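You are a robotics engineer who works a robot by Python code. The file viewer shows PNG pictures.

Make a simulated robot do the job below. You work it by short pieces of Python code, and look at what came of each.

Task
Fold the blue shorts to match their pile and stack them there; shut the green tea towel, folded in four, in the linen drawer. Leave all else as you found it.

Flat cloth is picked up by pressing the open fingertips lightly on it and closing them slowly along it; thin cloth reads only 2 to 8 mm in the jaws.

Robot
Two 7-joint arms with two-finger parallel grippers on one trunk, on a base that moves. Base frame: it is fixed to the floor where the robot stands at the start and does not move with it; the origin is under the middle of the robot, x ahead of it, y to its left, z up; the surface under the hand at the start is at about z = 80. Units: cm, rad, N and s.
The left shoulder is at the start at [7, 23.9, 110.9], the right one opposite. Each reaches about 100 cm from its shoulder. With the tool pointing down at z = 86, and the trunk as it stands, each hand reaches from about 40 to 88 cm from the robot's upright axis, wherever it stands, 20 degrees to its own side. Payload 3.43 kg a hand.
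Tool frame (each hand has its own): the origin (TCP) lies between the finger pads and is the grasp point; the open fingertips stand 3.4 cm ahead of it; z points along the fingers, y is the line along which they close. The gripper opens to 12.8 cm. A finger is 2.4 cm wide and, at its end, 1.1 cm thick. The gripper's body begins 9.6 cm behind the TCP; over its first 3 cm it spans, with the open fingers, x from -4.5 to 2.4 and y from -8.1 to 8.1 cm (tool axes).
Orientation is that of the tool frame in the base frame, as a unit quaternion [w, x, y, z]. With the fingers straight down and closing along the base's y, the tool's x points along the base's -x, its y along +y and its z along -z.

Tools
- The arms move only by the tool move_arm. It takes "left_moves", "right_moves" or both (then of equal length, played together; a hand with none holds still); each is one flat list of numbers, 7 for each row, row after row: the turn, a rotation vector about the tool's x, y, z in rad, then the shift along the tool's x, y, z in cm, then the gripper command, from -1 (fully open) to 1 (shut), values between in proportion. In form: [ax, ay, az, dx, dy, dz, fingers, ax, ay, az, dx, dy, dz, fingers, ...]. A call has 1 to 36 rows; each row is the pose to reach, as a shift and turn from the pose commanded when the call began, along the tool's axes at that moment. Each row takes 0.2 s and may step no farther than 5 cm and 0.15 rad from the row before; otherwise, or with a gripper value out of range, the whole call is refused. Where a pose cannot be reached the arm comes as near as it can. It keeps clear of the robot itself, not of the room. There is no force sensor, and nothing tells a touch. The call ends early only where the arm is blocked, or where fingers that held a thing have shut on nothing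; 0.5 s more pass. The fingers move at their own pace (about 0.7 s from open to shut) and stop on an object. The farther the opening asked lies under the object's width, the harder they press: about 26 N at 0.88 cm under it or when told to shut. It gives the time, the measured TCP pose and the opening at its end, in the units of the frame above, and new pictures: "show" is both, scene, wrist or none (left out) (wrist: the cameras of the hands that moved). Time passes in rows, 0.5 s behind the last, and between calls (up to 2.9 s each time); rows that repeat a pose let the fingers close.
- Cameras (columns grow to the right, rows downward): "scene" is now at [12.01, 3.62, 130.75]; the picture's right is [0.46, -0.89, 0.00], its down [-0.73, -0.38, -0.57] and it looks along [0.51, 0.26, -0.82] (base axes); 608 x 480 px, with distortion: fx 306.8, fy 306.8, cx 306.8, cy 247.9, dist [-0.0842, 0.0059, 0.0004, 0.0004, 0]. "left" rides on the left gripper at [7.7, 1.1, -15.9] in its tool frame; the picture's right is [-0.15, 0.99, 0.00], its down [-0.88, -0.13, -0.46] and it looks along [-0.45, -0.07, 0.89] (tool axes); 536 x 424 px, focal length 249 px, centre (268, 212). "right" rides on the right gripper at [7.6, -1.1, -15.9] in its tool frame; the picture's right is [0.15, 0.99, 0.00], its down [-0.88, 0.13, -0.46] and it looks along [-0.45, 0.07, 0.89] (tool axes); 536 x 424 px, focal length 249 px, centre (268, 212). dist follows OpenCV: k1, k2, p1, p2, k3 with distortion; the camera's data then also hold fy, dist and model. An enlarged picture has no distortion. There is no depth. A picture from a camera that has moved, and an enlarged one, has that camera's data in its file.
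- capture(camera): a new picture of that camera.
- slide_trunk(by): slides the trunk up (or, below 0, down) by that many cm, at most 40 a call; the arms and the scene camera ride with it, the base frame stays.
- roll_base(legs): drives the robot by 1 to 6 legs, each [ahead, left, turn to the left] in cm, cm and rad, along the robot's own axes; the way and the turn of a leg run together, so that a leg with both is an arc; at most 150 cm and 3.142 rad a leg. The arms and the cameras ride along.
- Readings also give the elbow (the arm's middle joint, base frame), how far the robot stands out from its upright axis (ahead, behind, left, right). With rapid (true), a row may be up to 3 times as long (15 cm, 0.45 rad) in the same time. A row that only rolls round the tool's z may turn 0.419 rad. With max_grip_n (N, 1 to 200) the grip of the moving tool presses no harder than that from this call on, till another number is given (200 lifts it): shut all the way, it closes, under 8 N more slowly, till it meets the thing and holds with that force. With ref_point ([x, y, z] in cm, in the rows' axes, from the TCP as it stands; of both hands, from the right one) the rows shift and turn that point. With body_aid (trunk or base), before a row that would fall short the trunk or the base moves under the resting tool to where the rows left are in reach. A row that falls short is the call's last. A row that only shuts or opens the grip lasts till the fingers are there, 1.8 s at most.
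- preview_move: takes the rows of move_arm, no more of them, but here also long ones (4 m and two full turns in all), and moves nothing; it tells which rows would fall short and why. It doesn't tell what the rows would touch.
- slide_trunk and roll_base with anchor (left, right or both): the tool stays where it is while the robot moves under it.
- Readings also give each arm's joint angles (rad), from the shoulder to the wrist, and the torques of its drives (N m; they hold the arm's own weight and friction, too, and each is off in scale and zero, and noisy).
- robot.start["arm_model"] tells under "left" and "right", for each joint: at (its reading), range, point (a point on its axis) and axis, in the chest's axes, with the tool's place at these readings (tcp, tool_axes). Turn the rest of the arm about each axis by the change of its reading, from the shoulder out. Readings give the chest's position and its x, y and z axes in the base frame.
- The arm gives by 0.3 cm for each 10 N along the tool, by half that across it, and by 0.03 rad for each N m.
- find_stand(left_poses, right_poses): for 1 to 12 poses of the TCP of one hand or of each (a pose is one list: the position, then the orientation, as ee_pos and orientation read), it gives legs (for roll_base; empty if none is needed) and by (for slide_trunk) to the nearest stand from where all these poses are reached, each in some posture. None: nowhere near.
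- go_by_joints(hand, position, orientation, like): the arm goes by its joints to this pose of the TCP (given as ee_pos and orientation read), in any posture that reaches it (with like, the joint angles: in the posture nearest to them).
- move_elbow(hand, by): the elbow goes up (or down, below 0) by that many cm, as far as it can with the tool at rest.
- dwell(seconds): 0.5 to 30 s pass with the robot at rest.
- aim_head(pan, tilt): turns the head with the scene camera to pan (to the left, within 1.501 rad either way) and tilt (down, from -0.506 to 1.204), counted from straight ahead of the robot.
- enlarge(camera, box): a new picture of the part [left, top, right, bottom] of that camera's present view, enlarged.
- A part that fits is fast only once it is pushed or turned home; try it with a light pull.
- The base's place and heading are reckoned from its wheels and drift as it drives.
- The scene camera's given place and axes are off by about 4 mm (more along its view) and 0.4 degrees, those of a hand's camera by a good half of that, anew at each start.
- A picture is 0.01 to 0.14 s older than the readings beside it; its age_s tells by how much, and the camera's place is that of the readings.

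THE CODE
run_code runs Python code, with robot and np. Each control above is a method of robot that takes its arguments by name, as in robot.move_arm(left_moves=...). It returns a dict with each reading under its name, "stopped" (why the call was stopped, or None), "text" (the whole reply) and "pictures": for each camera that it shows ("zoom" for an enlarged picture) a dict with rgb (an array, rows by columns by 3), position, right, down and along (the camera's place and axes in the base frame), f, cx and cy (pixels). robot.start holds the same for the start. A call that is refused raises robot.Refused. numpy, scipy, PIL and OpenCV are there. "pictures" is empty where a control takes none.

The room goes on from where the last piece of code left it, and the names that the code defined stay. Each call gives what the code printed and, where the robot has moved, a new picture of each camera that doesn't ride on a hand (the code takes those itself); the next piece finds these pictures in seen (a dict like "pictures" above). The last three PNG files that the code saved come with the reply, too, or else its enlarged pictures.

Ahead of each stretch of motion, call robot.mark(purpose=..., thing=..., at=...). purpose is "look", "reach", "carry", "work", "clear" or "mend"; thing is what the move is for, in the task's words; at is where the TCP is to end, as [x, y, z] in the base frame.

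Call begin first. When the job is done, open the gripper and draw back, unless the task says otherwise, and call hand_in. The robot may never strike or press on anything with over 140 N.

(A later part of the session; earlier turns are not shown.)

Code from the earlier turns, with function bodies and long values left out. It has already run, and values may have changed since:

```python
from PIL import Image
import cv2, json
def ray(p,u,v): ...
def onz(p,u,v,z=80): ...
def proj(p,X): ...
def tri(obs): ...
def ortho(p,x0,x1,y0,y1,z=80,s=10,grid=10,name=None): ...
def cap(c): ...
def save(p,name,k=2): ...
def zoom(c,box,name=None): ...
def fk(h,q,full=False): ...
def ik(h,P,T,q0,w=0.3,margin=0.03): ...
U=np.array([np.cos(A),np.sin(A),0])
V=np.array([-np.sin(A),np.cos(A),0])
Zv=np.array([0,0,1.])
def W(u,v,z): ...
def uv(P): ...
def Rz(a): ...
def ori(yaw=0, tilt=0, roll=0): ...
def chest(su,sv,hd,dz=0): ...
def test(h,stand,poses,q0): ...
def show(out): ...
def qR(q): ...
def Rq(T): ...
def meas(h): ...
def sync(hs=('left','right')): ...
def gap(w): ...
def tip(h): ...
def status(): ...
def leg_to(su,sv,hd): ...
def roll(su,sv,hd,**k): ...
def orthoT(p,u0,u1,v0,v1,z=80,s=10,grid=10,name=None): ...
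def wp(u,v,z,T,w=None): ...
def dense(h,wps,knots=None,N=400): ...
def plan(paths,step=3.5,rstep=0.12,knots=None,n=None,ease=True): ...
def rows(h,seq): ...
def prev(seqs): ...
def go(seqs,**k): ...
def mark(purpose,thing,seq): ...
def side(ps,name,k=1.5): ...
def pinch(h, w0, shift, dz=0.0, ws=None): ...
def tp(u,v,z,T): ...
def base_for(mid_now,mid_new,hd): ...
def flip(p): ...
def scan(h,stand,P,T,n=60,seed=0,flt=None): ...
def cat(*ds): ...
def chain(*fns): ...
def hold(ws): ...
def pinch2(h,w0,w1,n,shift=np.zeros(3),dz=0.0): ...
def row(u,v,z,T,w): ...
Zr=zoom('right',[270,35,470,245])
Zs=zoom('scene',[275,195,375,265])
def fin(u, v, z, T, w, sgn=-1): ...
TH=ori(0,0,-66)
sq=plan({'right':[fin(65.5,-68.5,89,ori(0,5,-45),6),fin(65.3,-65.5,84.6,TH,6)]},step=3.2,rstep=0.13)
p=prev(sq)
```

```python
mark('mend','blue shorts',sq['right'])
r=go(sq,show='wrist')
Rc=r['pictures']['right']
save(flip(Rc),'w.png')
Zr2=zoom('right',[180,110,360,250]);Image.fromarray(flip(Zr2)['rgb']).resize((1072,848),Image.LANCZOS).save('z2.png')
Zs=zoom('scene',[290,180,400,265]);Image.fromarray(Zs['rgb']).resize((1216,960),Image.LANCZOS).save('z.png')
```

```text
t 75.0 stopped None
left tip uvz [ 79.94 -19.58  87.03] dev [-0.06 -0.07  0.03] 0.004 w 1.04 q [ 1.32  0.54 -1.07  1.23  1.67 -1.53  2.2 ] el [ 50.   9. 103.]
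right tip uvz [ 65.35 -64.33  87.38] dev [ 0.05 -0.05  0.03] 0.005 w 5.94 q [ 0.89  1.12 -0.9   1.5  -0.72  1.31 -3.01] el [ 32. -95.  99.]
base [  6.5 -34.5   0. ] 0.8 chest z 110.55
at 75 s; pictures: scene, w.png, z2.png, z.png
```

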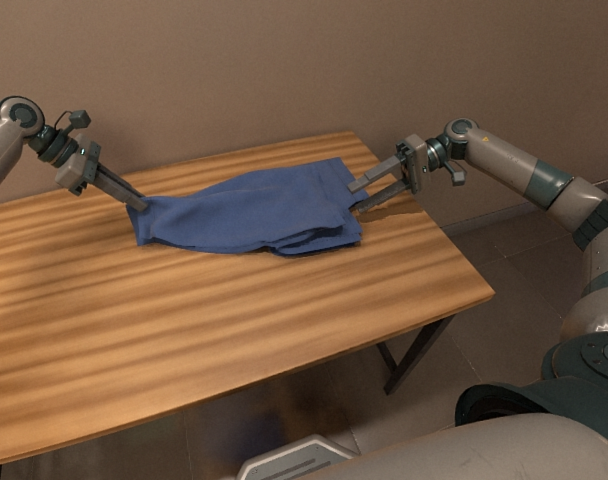

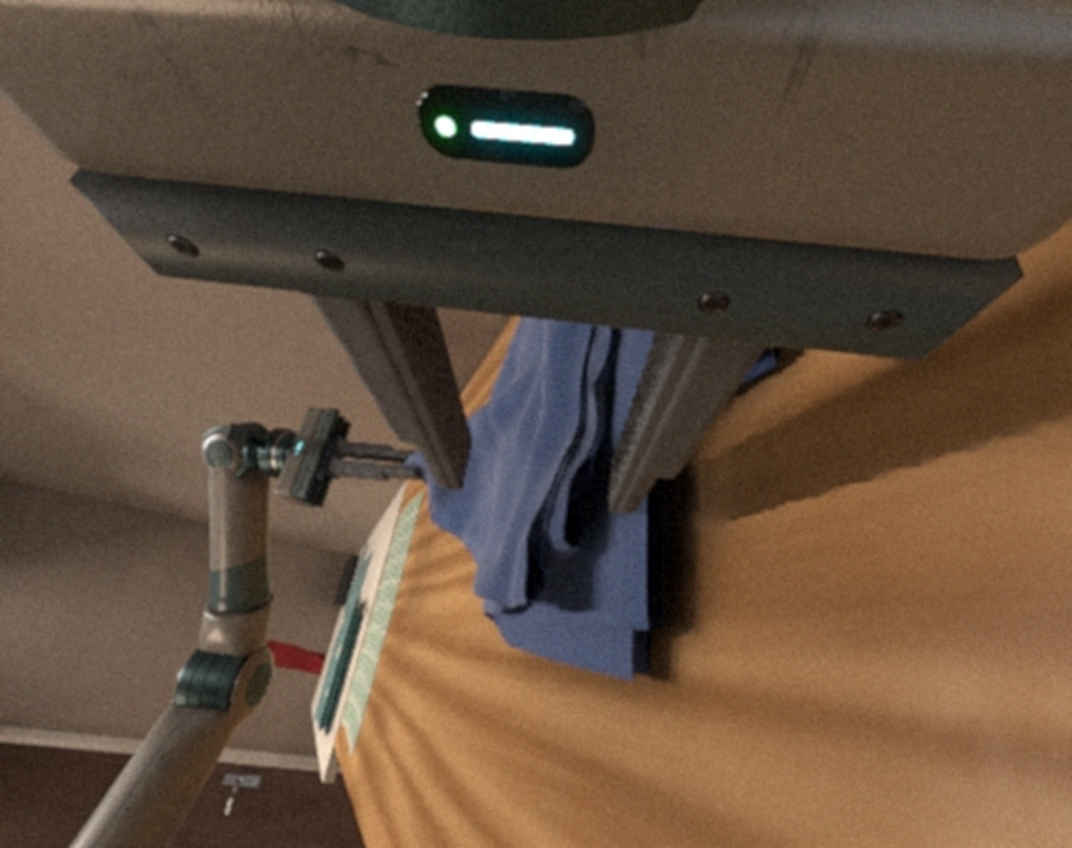

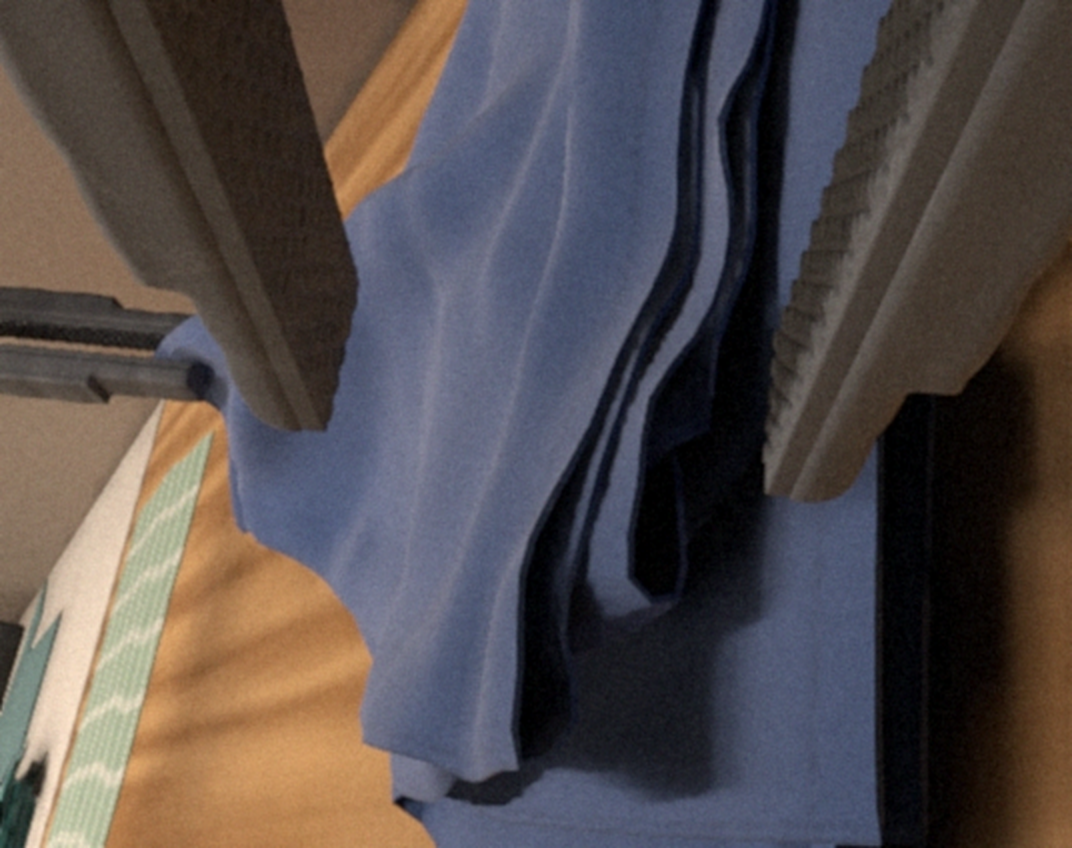

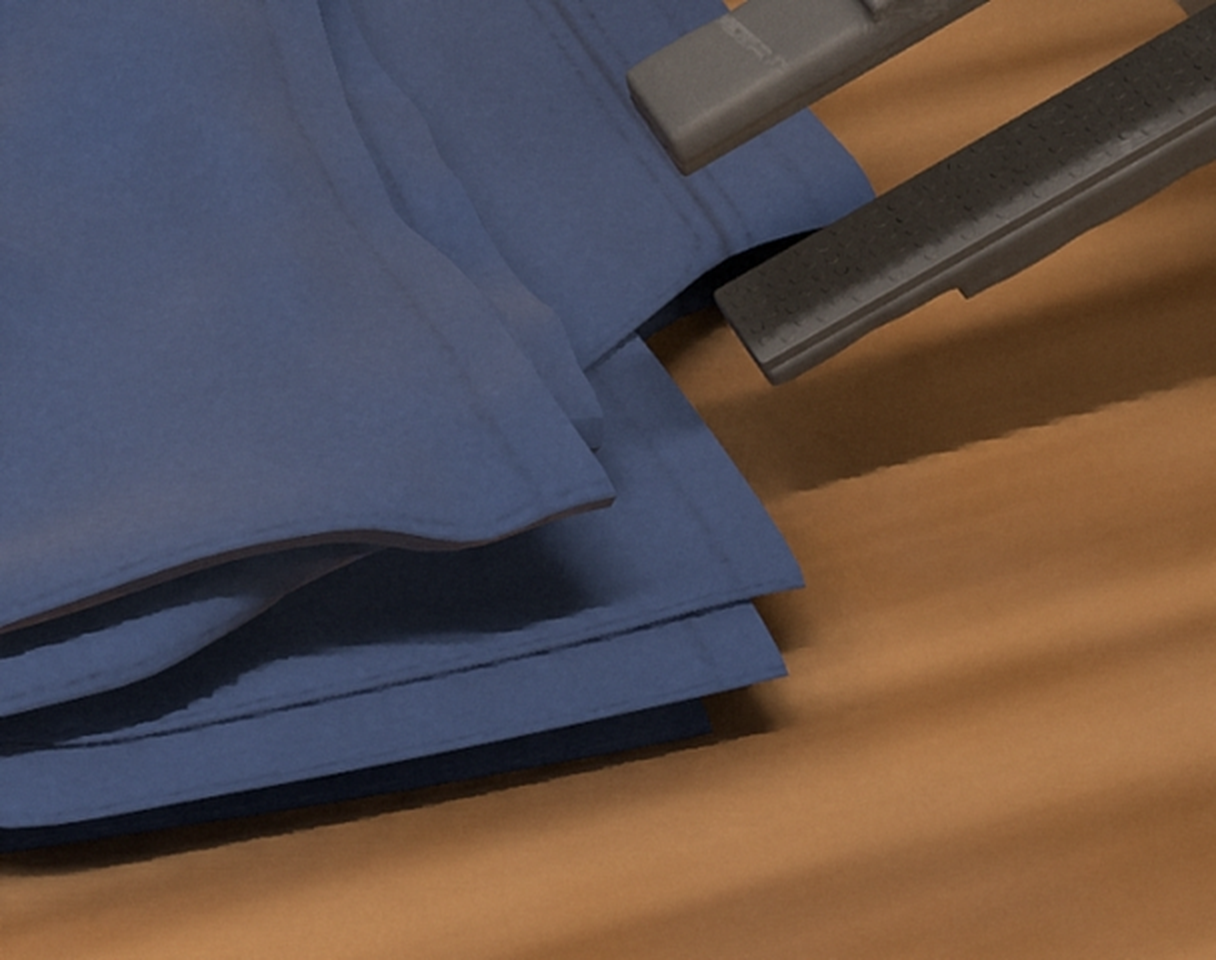

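```python
status()
Zr3=zoom('right',[215,125,295,205])
im=Zr3['rgb'].astype(float)/255
im=cv2.GaussianBlur(im,(0,0),1.2)
im=(np.clip(im*2.2,0,1)**0.55*255).astype(np.uint8)
# turn so that up is up
im2=np.ascontiguousarray(np.rot90(im,1))
Image.fromarray(im2).resize((im2.shape[1]*2,im2.shape[0]*2),Image.LANCZOS).save('z2.png')
# rectify onto the vertical plane of the hem
def vplane(p,v,u0,u1,z0,z1,s=50,gam=.55):
    us=u0+(np.arange(int((u1-u0)*s))+.5)/s;zs=z1-(np.arange(int((z1-z0)*s))+.5)/s
    UU,ZZ=np.meshgrid(us,zs);P=UU[...,None]*U+v*V+ZZ[...,None]*Zv
    m=proj(p,P).astype(np.float32)
    src=(np.clip(cv2.GaussianBlur(p['rgb'].astype(float)/255,(0,0),1.0)*2.2,0,1)**gam*255).astype(np.uint8)
    o=cv2.remap(src,m[...,0],m[...,1],cv2.INTER_CUBIC);ov=o.copy()
    for u_ in range(int(u0),int(u1)+1): cv2.line(ov,(int((u_-u0)*s),0),(int((u_-u0)*s),o.shape[0]),(255,255,255),1)
    for z_ in range(int(z0),int(z1)+1): cv2.line(ov,(0,int((z1-z_)*s)),(o.shape[1],int((z1-z_)*s)),(255,255,255),1)
    o=cv2.addWeighted(o,.8,ov,.2,0)
    for u_ in range(int(u0),int(u1)+1): cv2.putText(o,str(u_),(int((u_-u0)*s)+2,14),0,.45,(255,255,0),1)
    for z_ in range(int(z0),int(z1)+1): cv2.putText(o,str(z_),(2,int((z1-z_)*s)-2),0,.45,(255,255,0),1)
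    return o
Image.fromarray(vplane(Zr2,-61.9,57,78,79,89,s=60)).save('o0.png')
```

```text
t 75.0 stopped None
left tip uvz [ 79.94 -19.58  87.03] dev [-0.06 -0.07  0.03] 0.004 w 1.04 q [ 1.32  0.54 -1.07  1.23  1.67 -1.53  2.2 ] el [ 50.   9. 103.]
right tip uvz [ 65.35 -64.33  87.38] dev [ 0.05 -0.05  0.03] 0.005 w 5.94 q [ 0.89  1.12 -0.9   1.5  -0.72  1.31 -3.01] el [ 32. -95.  99.]
base [  6.5 -34.5   0. ] 0.8 chest z 110.55
at 75 s; pictures: z2.png, o0.png
```

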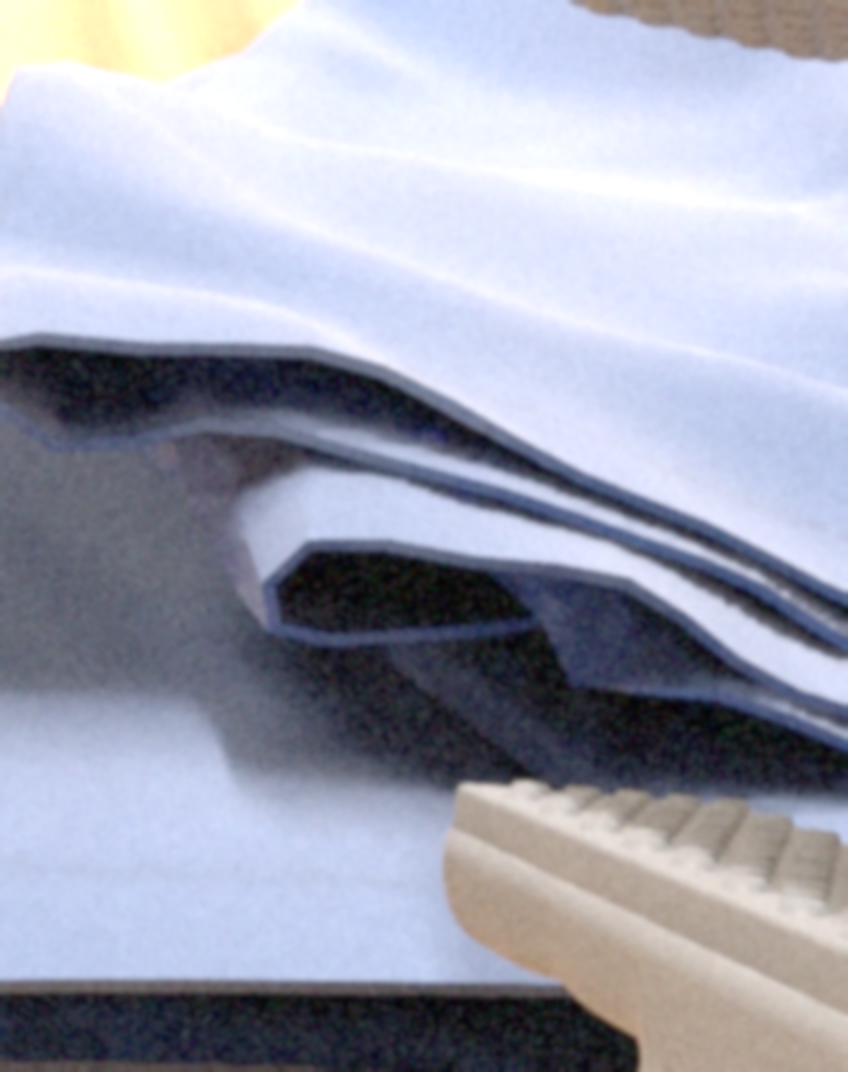

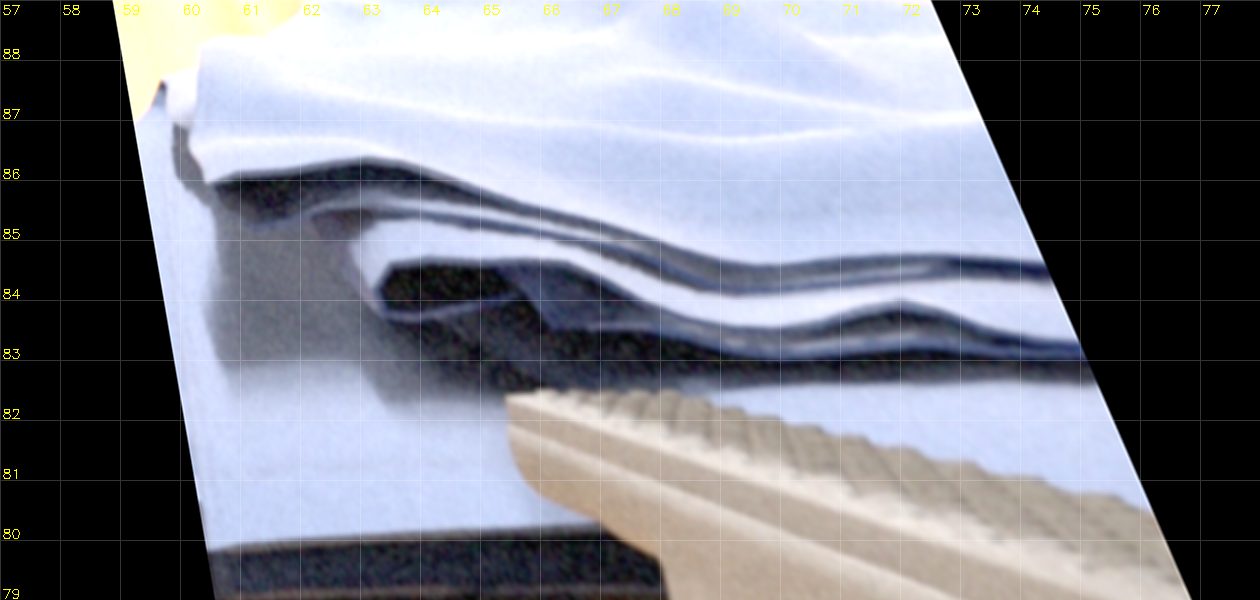

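```python
TH=ori(0,0,-65)
sq=plan({'right':[fin(65.5,-63.4,83.4,TH,6),fin(65.5,-61,83.35,TH,6),fin(65.5,-58.8,84.6,TH,6)]},step=1.1)
p=prev(sq)
def bright(p,name,k=2,rot=1):
    im=cv2.GaussianBlur(p['rgb'].astype(float)/255,(0,0),1.0)
    im=(np.clip(im*1.7,0,1)**0.65*255).astype(np.uint8);im=np.ascontiguousarray(np.rot90(im,rot))
    Image.fromarray(im).resize((int(im.shape[1]*k),int(im.shape[0]*k)),Image.LANCZOS).save(name)
if 'every row' in p['text']:
    mark('mend','blue shorts',sq['right'])
    r=go(sq,show='wrist')
    bright(zoom('right',[190,110,310,230]),'z2.png')
    Zs=zoom('scene',[290,180,400,265]);Image.fromarray(Zs['rgb']).resize((1216,960),Image.LANCZOS).save('z.png')
```

```text
9 rows; every row is in reach
t 77.6 stopped None
left tip uvz [ 79.96 -19.52  87.07] dev [-0.05 -0.02  0.07] 0.004 w 1.04 q [ 1.32  0.54 -1.07  1.23  1.67 -1.53  2.2 ] el [ 50.  10. 103.]
right tip uvz [ 65.56 -57.53  87.37] dev [0.07 0.   0.05] 0.001 w 5.94 q [ 0.91  1.06 -0.92  1.63 -0.81  1.18 -2.88] el [ 34. -94.  98.]
base [  6.5 -34.5   0. ] 0.8 chest z 110.55
at 78 s; pictures: scene, z2.png, z.png
```

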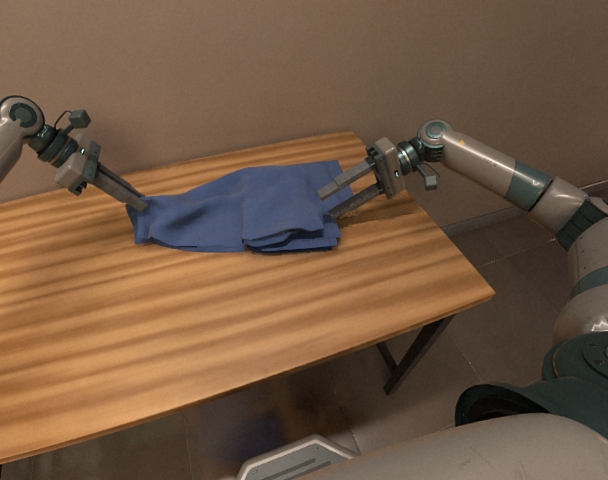

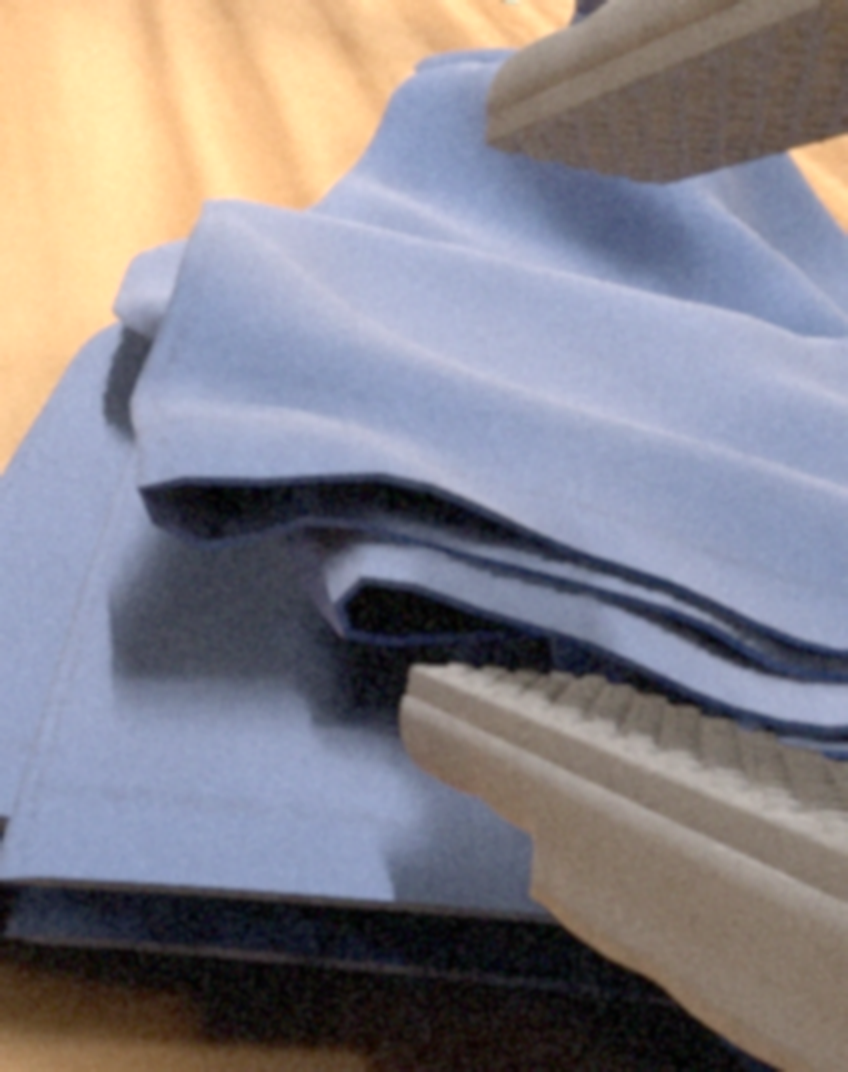

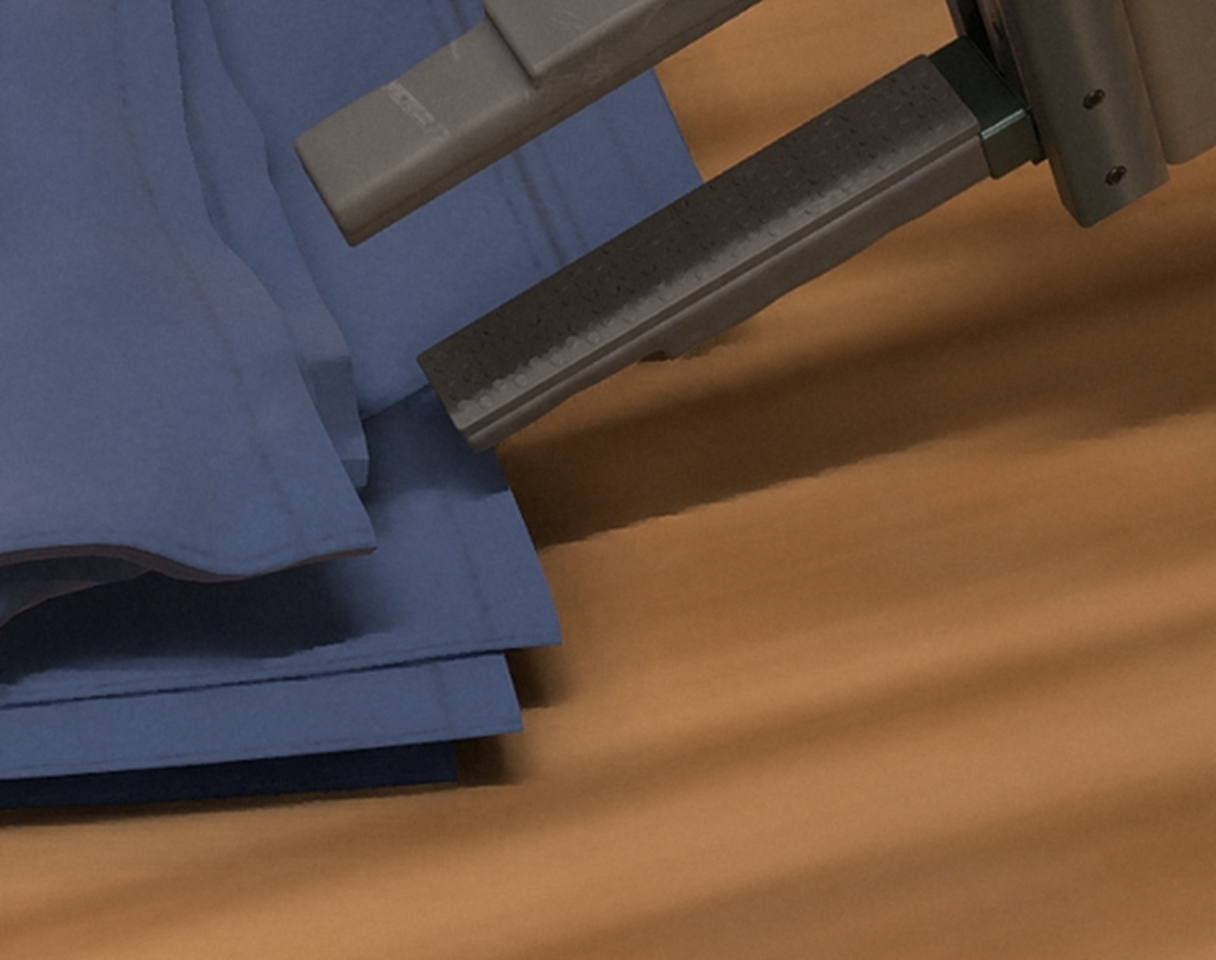

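```python
Zs=zoom('scene',[130,130,390,290]);Image.fromarray(Zs['rgb']).resize((1216,960),Image.LANCZOS).save('z.png')
Zs2=zoom('scene',[225,140,385,265])
a=orthoT(Zs2,52,96,-76,-30,z=82.3,s=22,grid=2,name='o0.png')
save(flip(cap('left')),'w.png')
```

```text
at 78 s; pictures: z.png, o0.png, w.png
```

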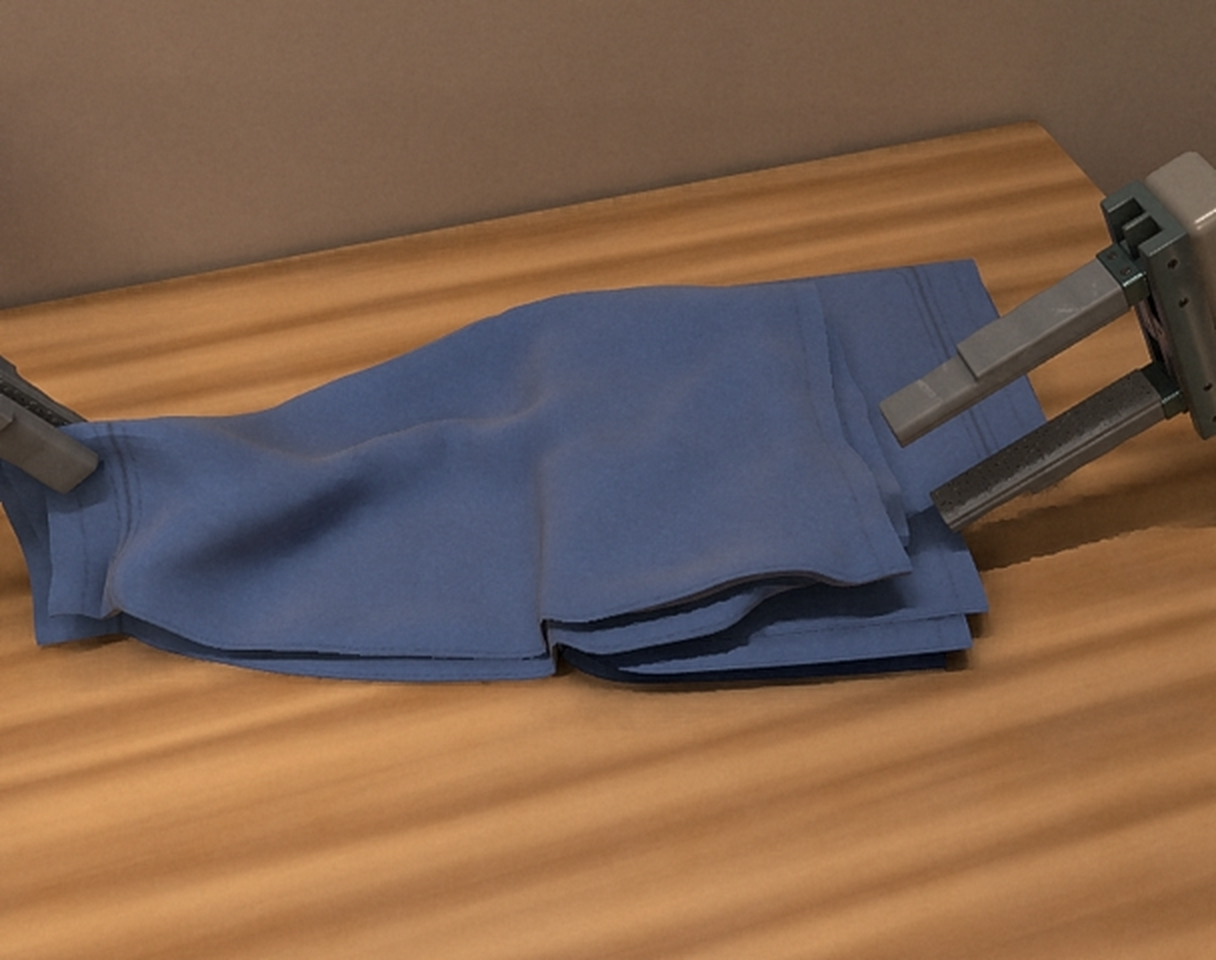

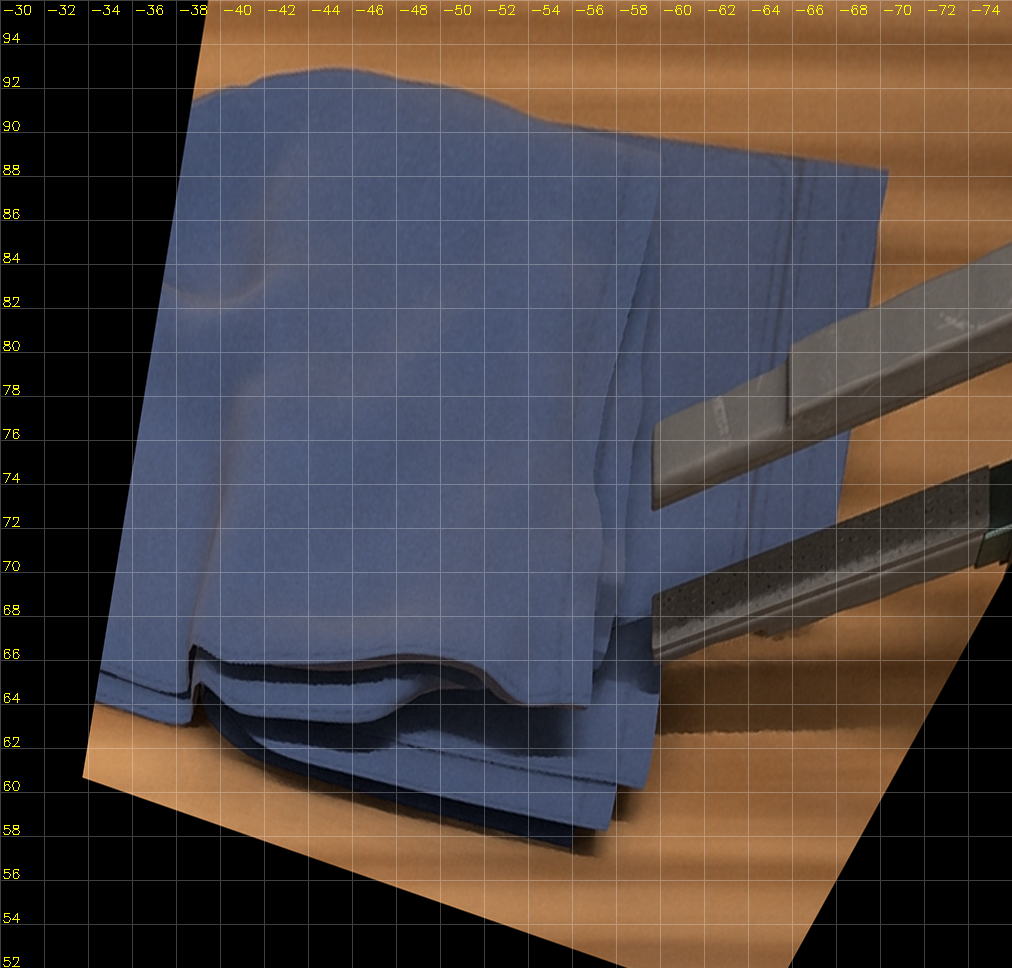

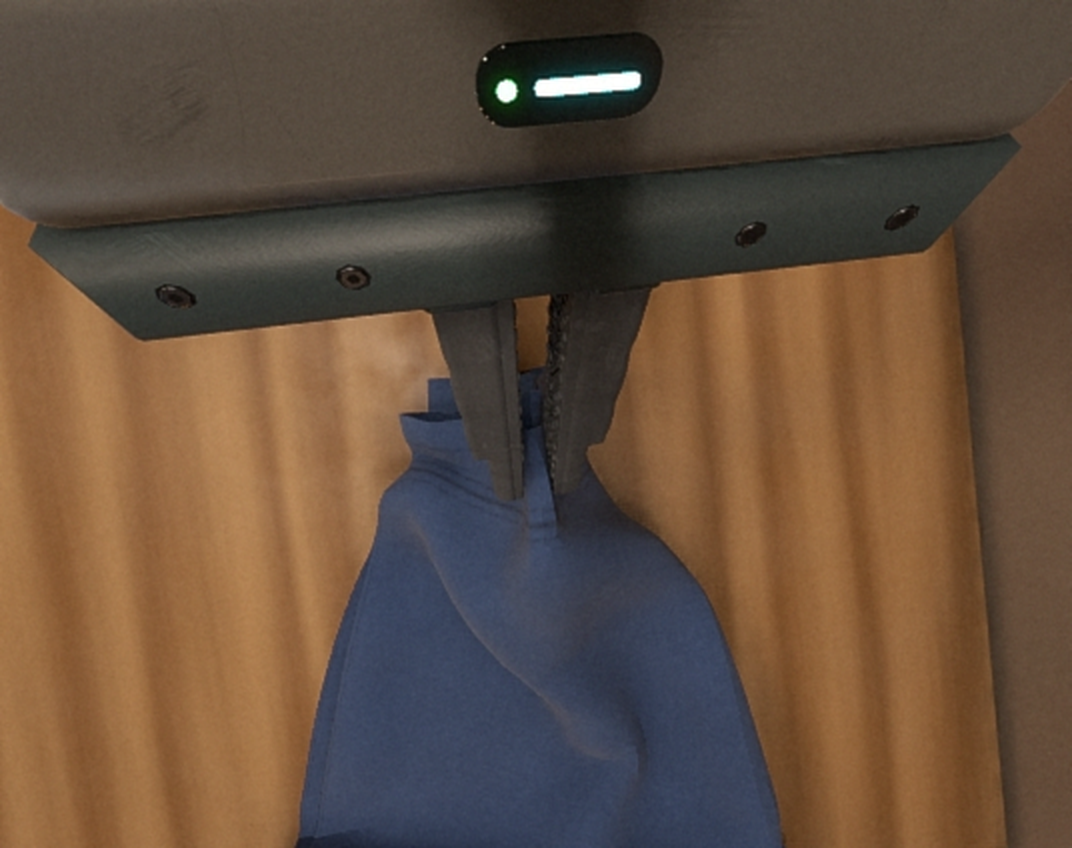

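```python
sq=plan({'right':[fin(65.5,-59.2,83.35,TH,6),fin(65.5,-63.2,83.35,TH,6),fin(65.5,-63.7,84.1,TH,6)]},step=0.9)
p=prev(sq)
if 'every row' in p['text']:
    mark('mend','pile of shorts',sq['right'])
    r=go(sq,show='wrist')
    Zr4=zoom('right',[190,110,310,230])
    Zs2=zoom('scene',[225,140,385,265])
    a=orthoT(Zs2,52,96,-76,-30,z=82.3,s=22,grid=2,name='o0.png')
    bright(Zr4,'z2.png')
```

```text
9 rows; every row is in reach
t 79.9 stopped None
left tip uvz [ 79.94 -19.59  87.06] dev [-0.06 -0.08  0.06] 0.004 w 1.04 q [ 1.32  0.54 -1.07  1.23  1.67 -1.53  2.2 ] el [ 50.   9. 103.]
right tip uvz [ 65.54 -62.52  86.85] dev [ 0.04 -0.09  0.01] 0.005 w 5.9 q [ 0.89  1.1  -0.91  1.53 -0.75  1.28 -2.98] el [ 32. -95.  99.]
base [  6.5 -34.5   0. ] 0.8 chest z 110.56
at 80 s; pictures: scene, o0.png, z2.png
```

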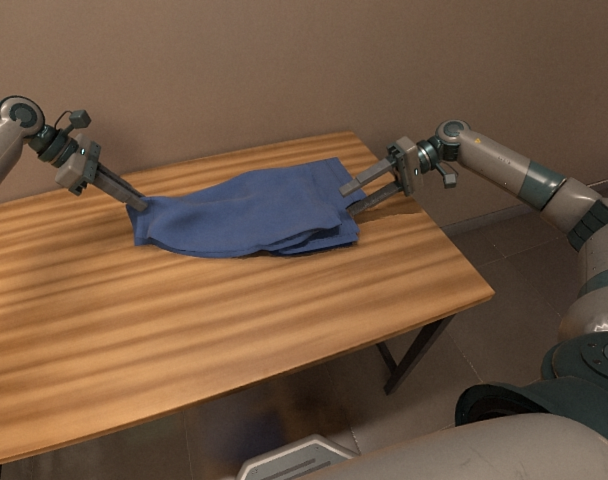

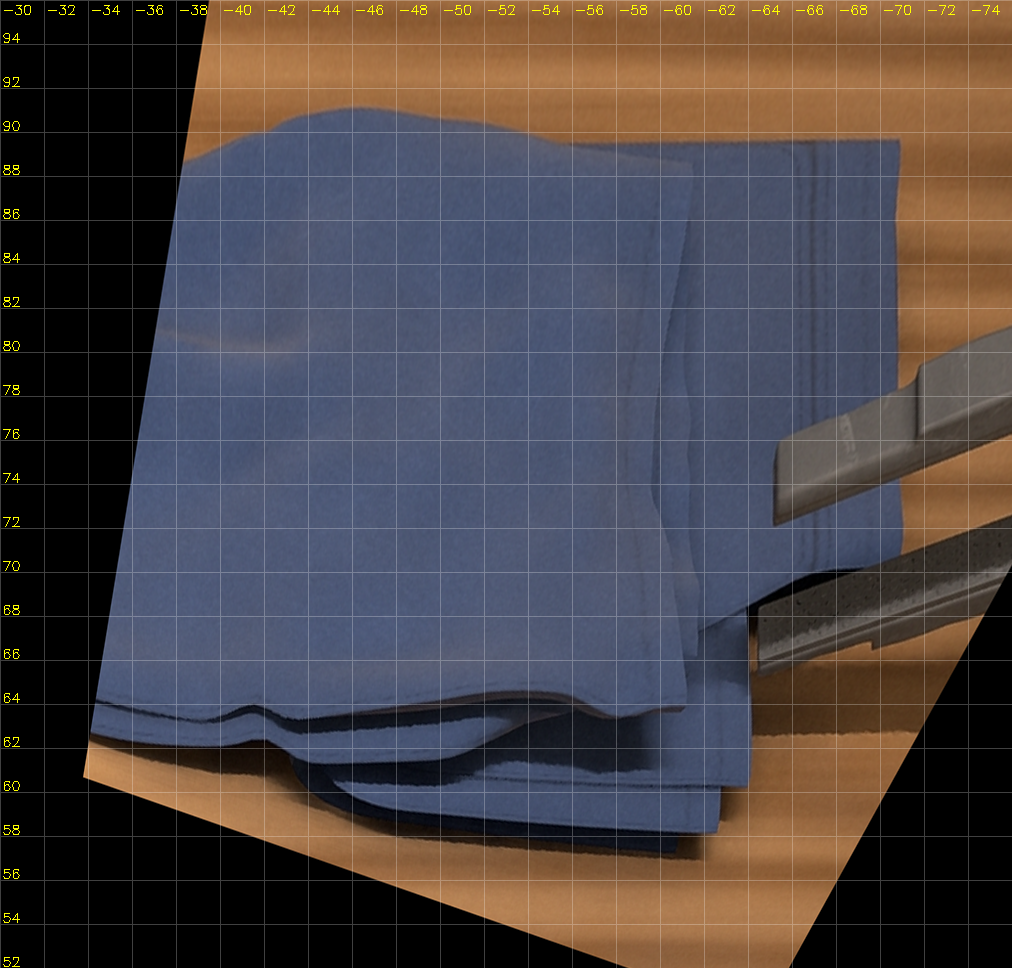

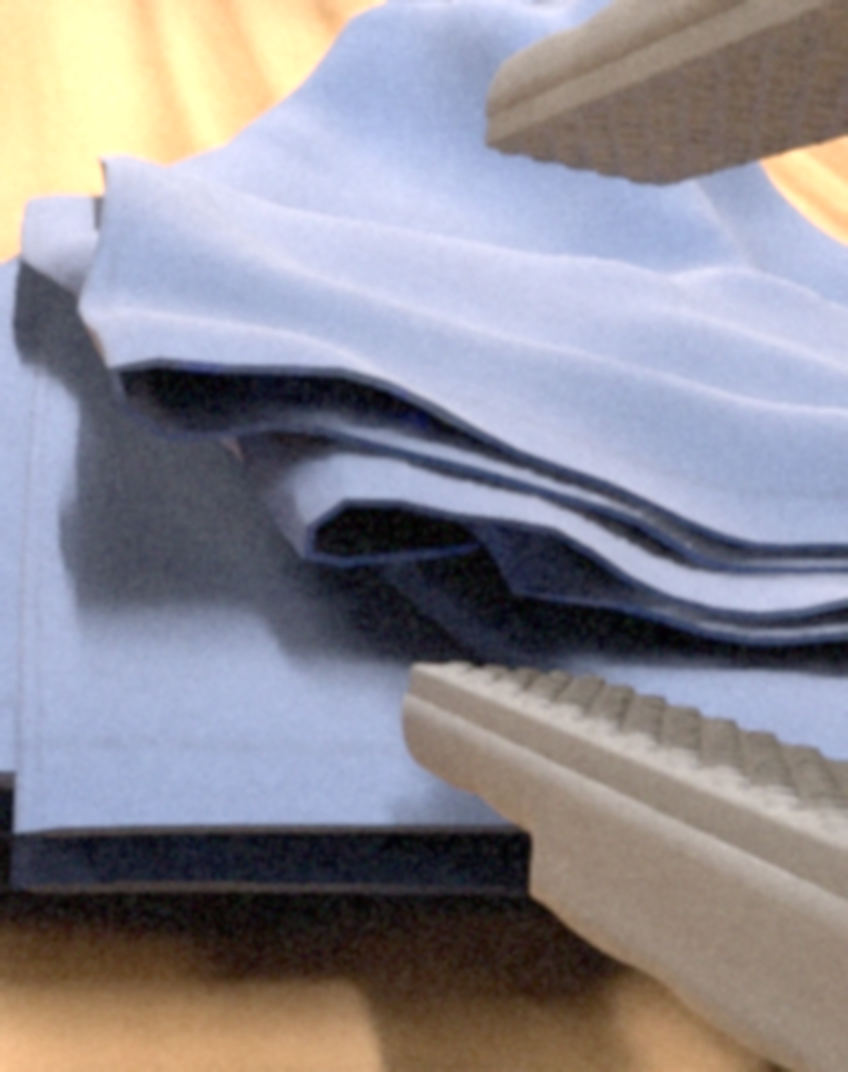

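```python
TH2=ori(0,0,-57)
sq=plan({'right':[fin(65,-62.4,83.68,TH2,6),fin(65,-60.3,83.68,TH2,6),fin(65,-58.9,84.5,ori(0,0,-62),6),fin(65,-58,85.7,ori(0,0,-68),6)]},step=0.9,rstep=0.08)
p=prev(sq)
if 'every row' in p['text']:
    mark('mend','blue shorts',sq['right'])
    r=go(sq,show='wrist')
    bright(zoom('right',[190,110,310,230]),'z2.png')
    Zs=zoom('scene',[270,170,400,265]);Image.fromarray(Zs['rgb']).resize((1216,960),Image.LANCZOS).save('z.png')
```

```text
9 rows; every row is in reach
t 82.1 stopped None
left tip uvz [ 79.96 -19.51  87.07] dev [-0.05 -0.01  0.07] 0.004 w 1.04 q [ 1.32  0.54 -1.07  1.23  1.67 -1.53  2.2 ] el [ 50.  10. 103.]
right tip uvz [ 65.05 -57.    88.47] dev [ 0.06 -0.12 -0.01] 0.003 w 5.94 q [ 0.87  1.07 -0.88  1.64 -0.77  1.17 -2.89] el [ 33. -94.  98.]
base [  6.5 -34.5   0. ] 0.8 chest z 110.57
at 82 s; pictures: scene, z2.png, z.png
```

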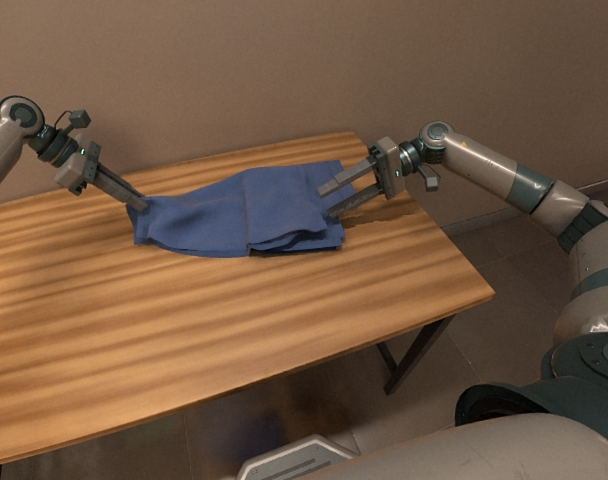

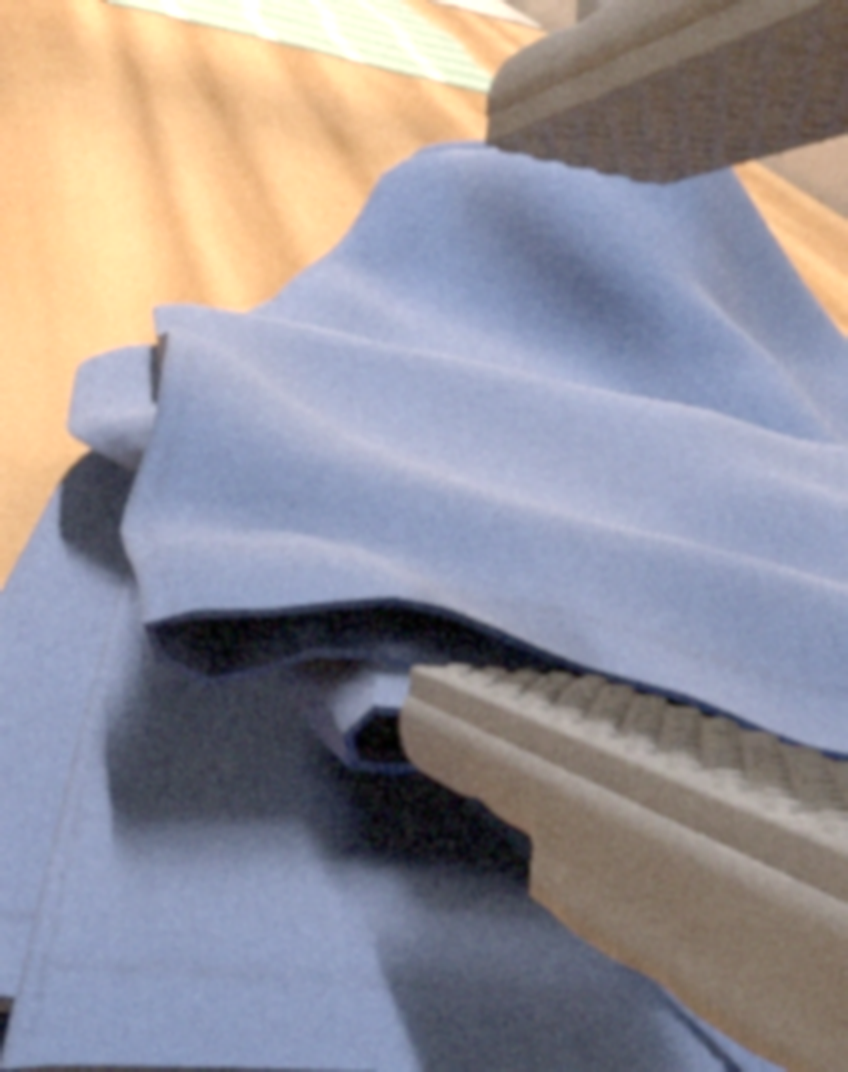

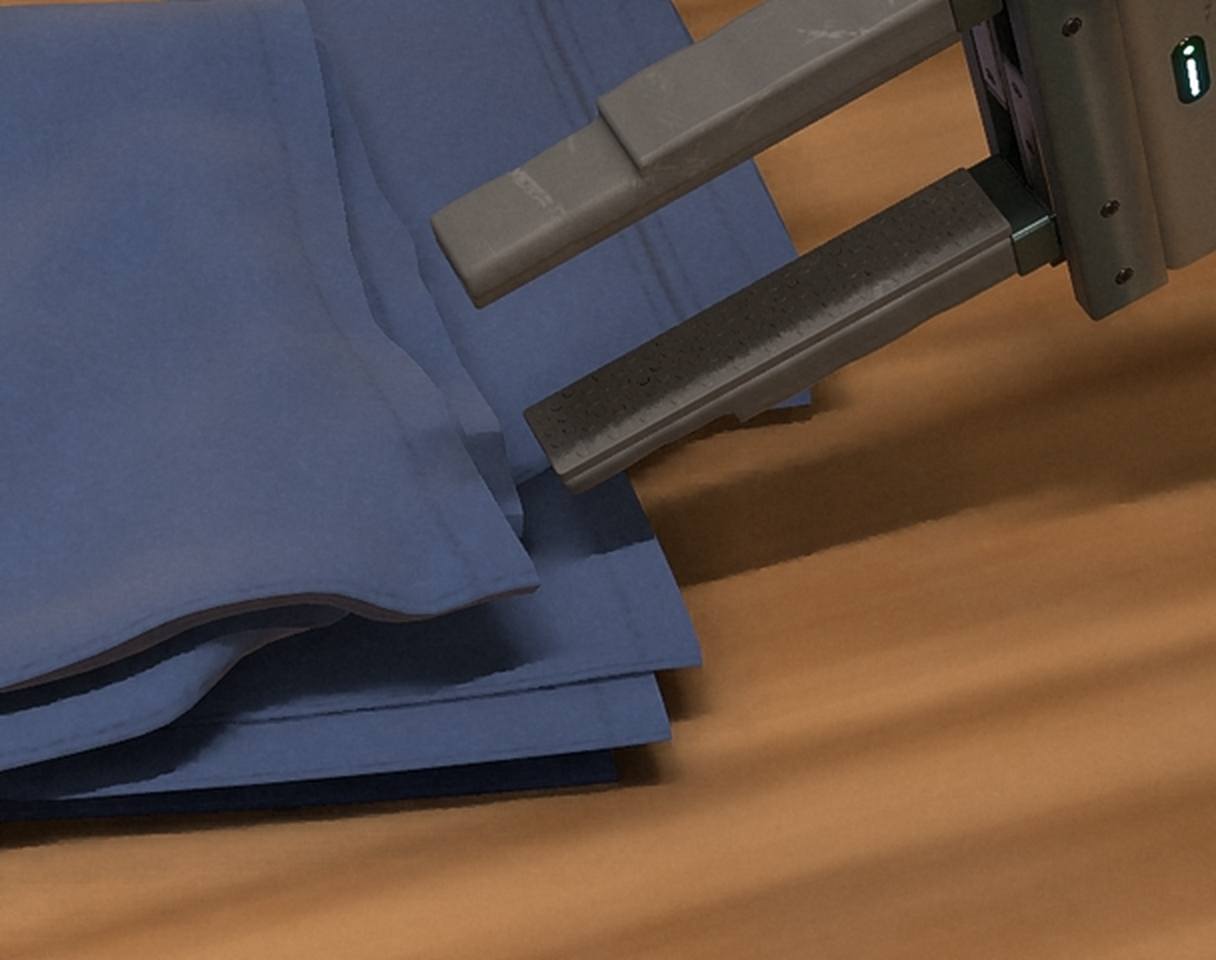

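```python
Zs2=zoom('scene',[225,140,385,265])
a=orthoT(Zs2,52,96,-76,-30,z=82.3,s=22,grid=2,name='o0.png')
```

```text
at 82 s; pictures: o0.png
```

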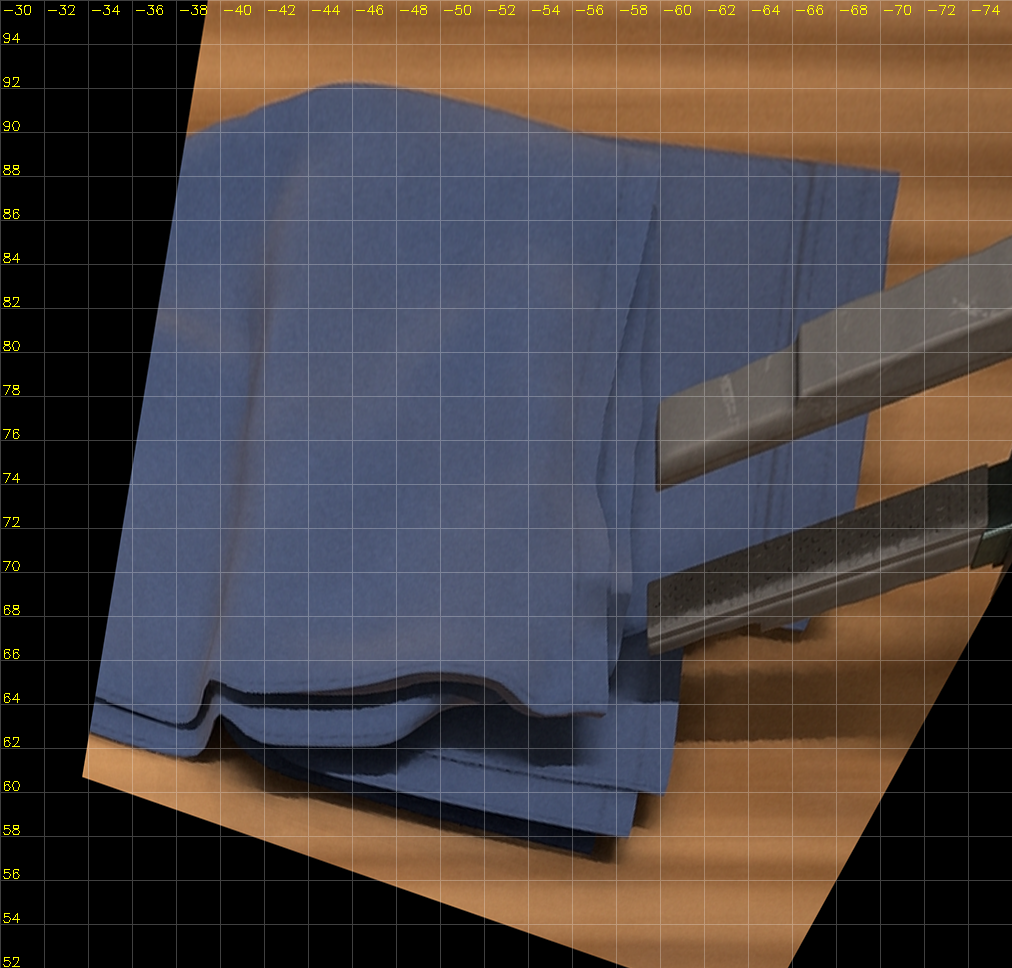

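```python
sq=plan({'right':[fin(65.2,-59.0,84.3,TH,6),fin(65.2,-59.3,83.45,TH,6),fin(65.2,-62.7,83.45,TH,6),fin(65.2,-63.0,84.3,TH,6)]},step=0.9,rstep=0.08)
p=prev(sq)
if 'every row' in p['text']:
    mark('mend','pile of shorts',sq['right'])
    r=go(sq,show='wrist')
    Zr4=zoom('right',[190,110,310,230])
    Zs2=zoom('scene',[225,140,385,265])
    a=orthoT(Zs2,52,96,-76,-30,z=82.3,s=22,grid=2,name='o0.png')
    Image.fromarray(vplane(Zr4,-61.6,58,72,81,88,s=80)).save('o1.png')
```

```text
10 rows; every row is in reach
t 84.6 stopped None
left tip uvz [ 79.96 -19.61  87.07] dev [-0.05 -0.1   0.07] 0.004 w 1.04 q [ 1.32  0.54 -1.07  1.23  1.67 -1.53  2.2 ] el [ 50.   9. 103.]
right tip uvz [ 65.22 -61.87  87.02] dev [ 0.03 -0.13 -0.01] 0.003 w 5.94 q [ 0.89  1.11 -0.91  1.56 -0.76  1.26 -2.96] el [ 32. -95.  99.]
base [  6.5 -34.6   0. ] 0.8 chest z 110.54
at 85 s; pictures: scene, o0.png, o1.png
```

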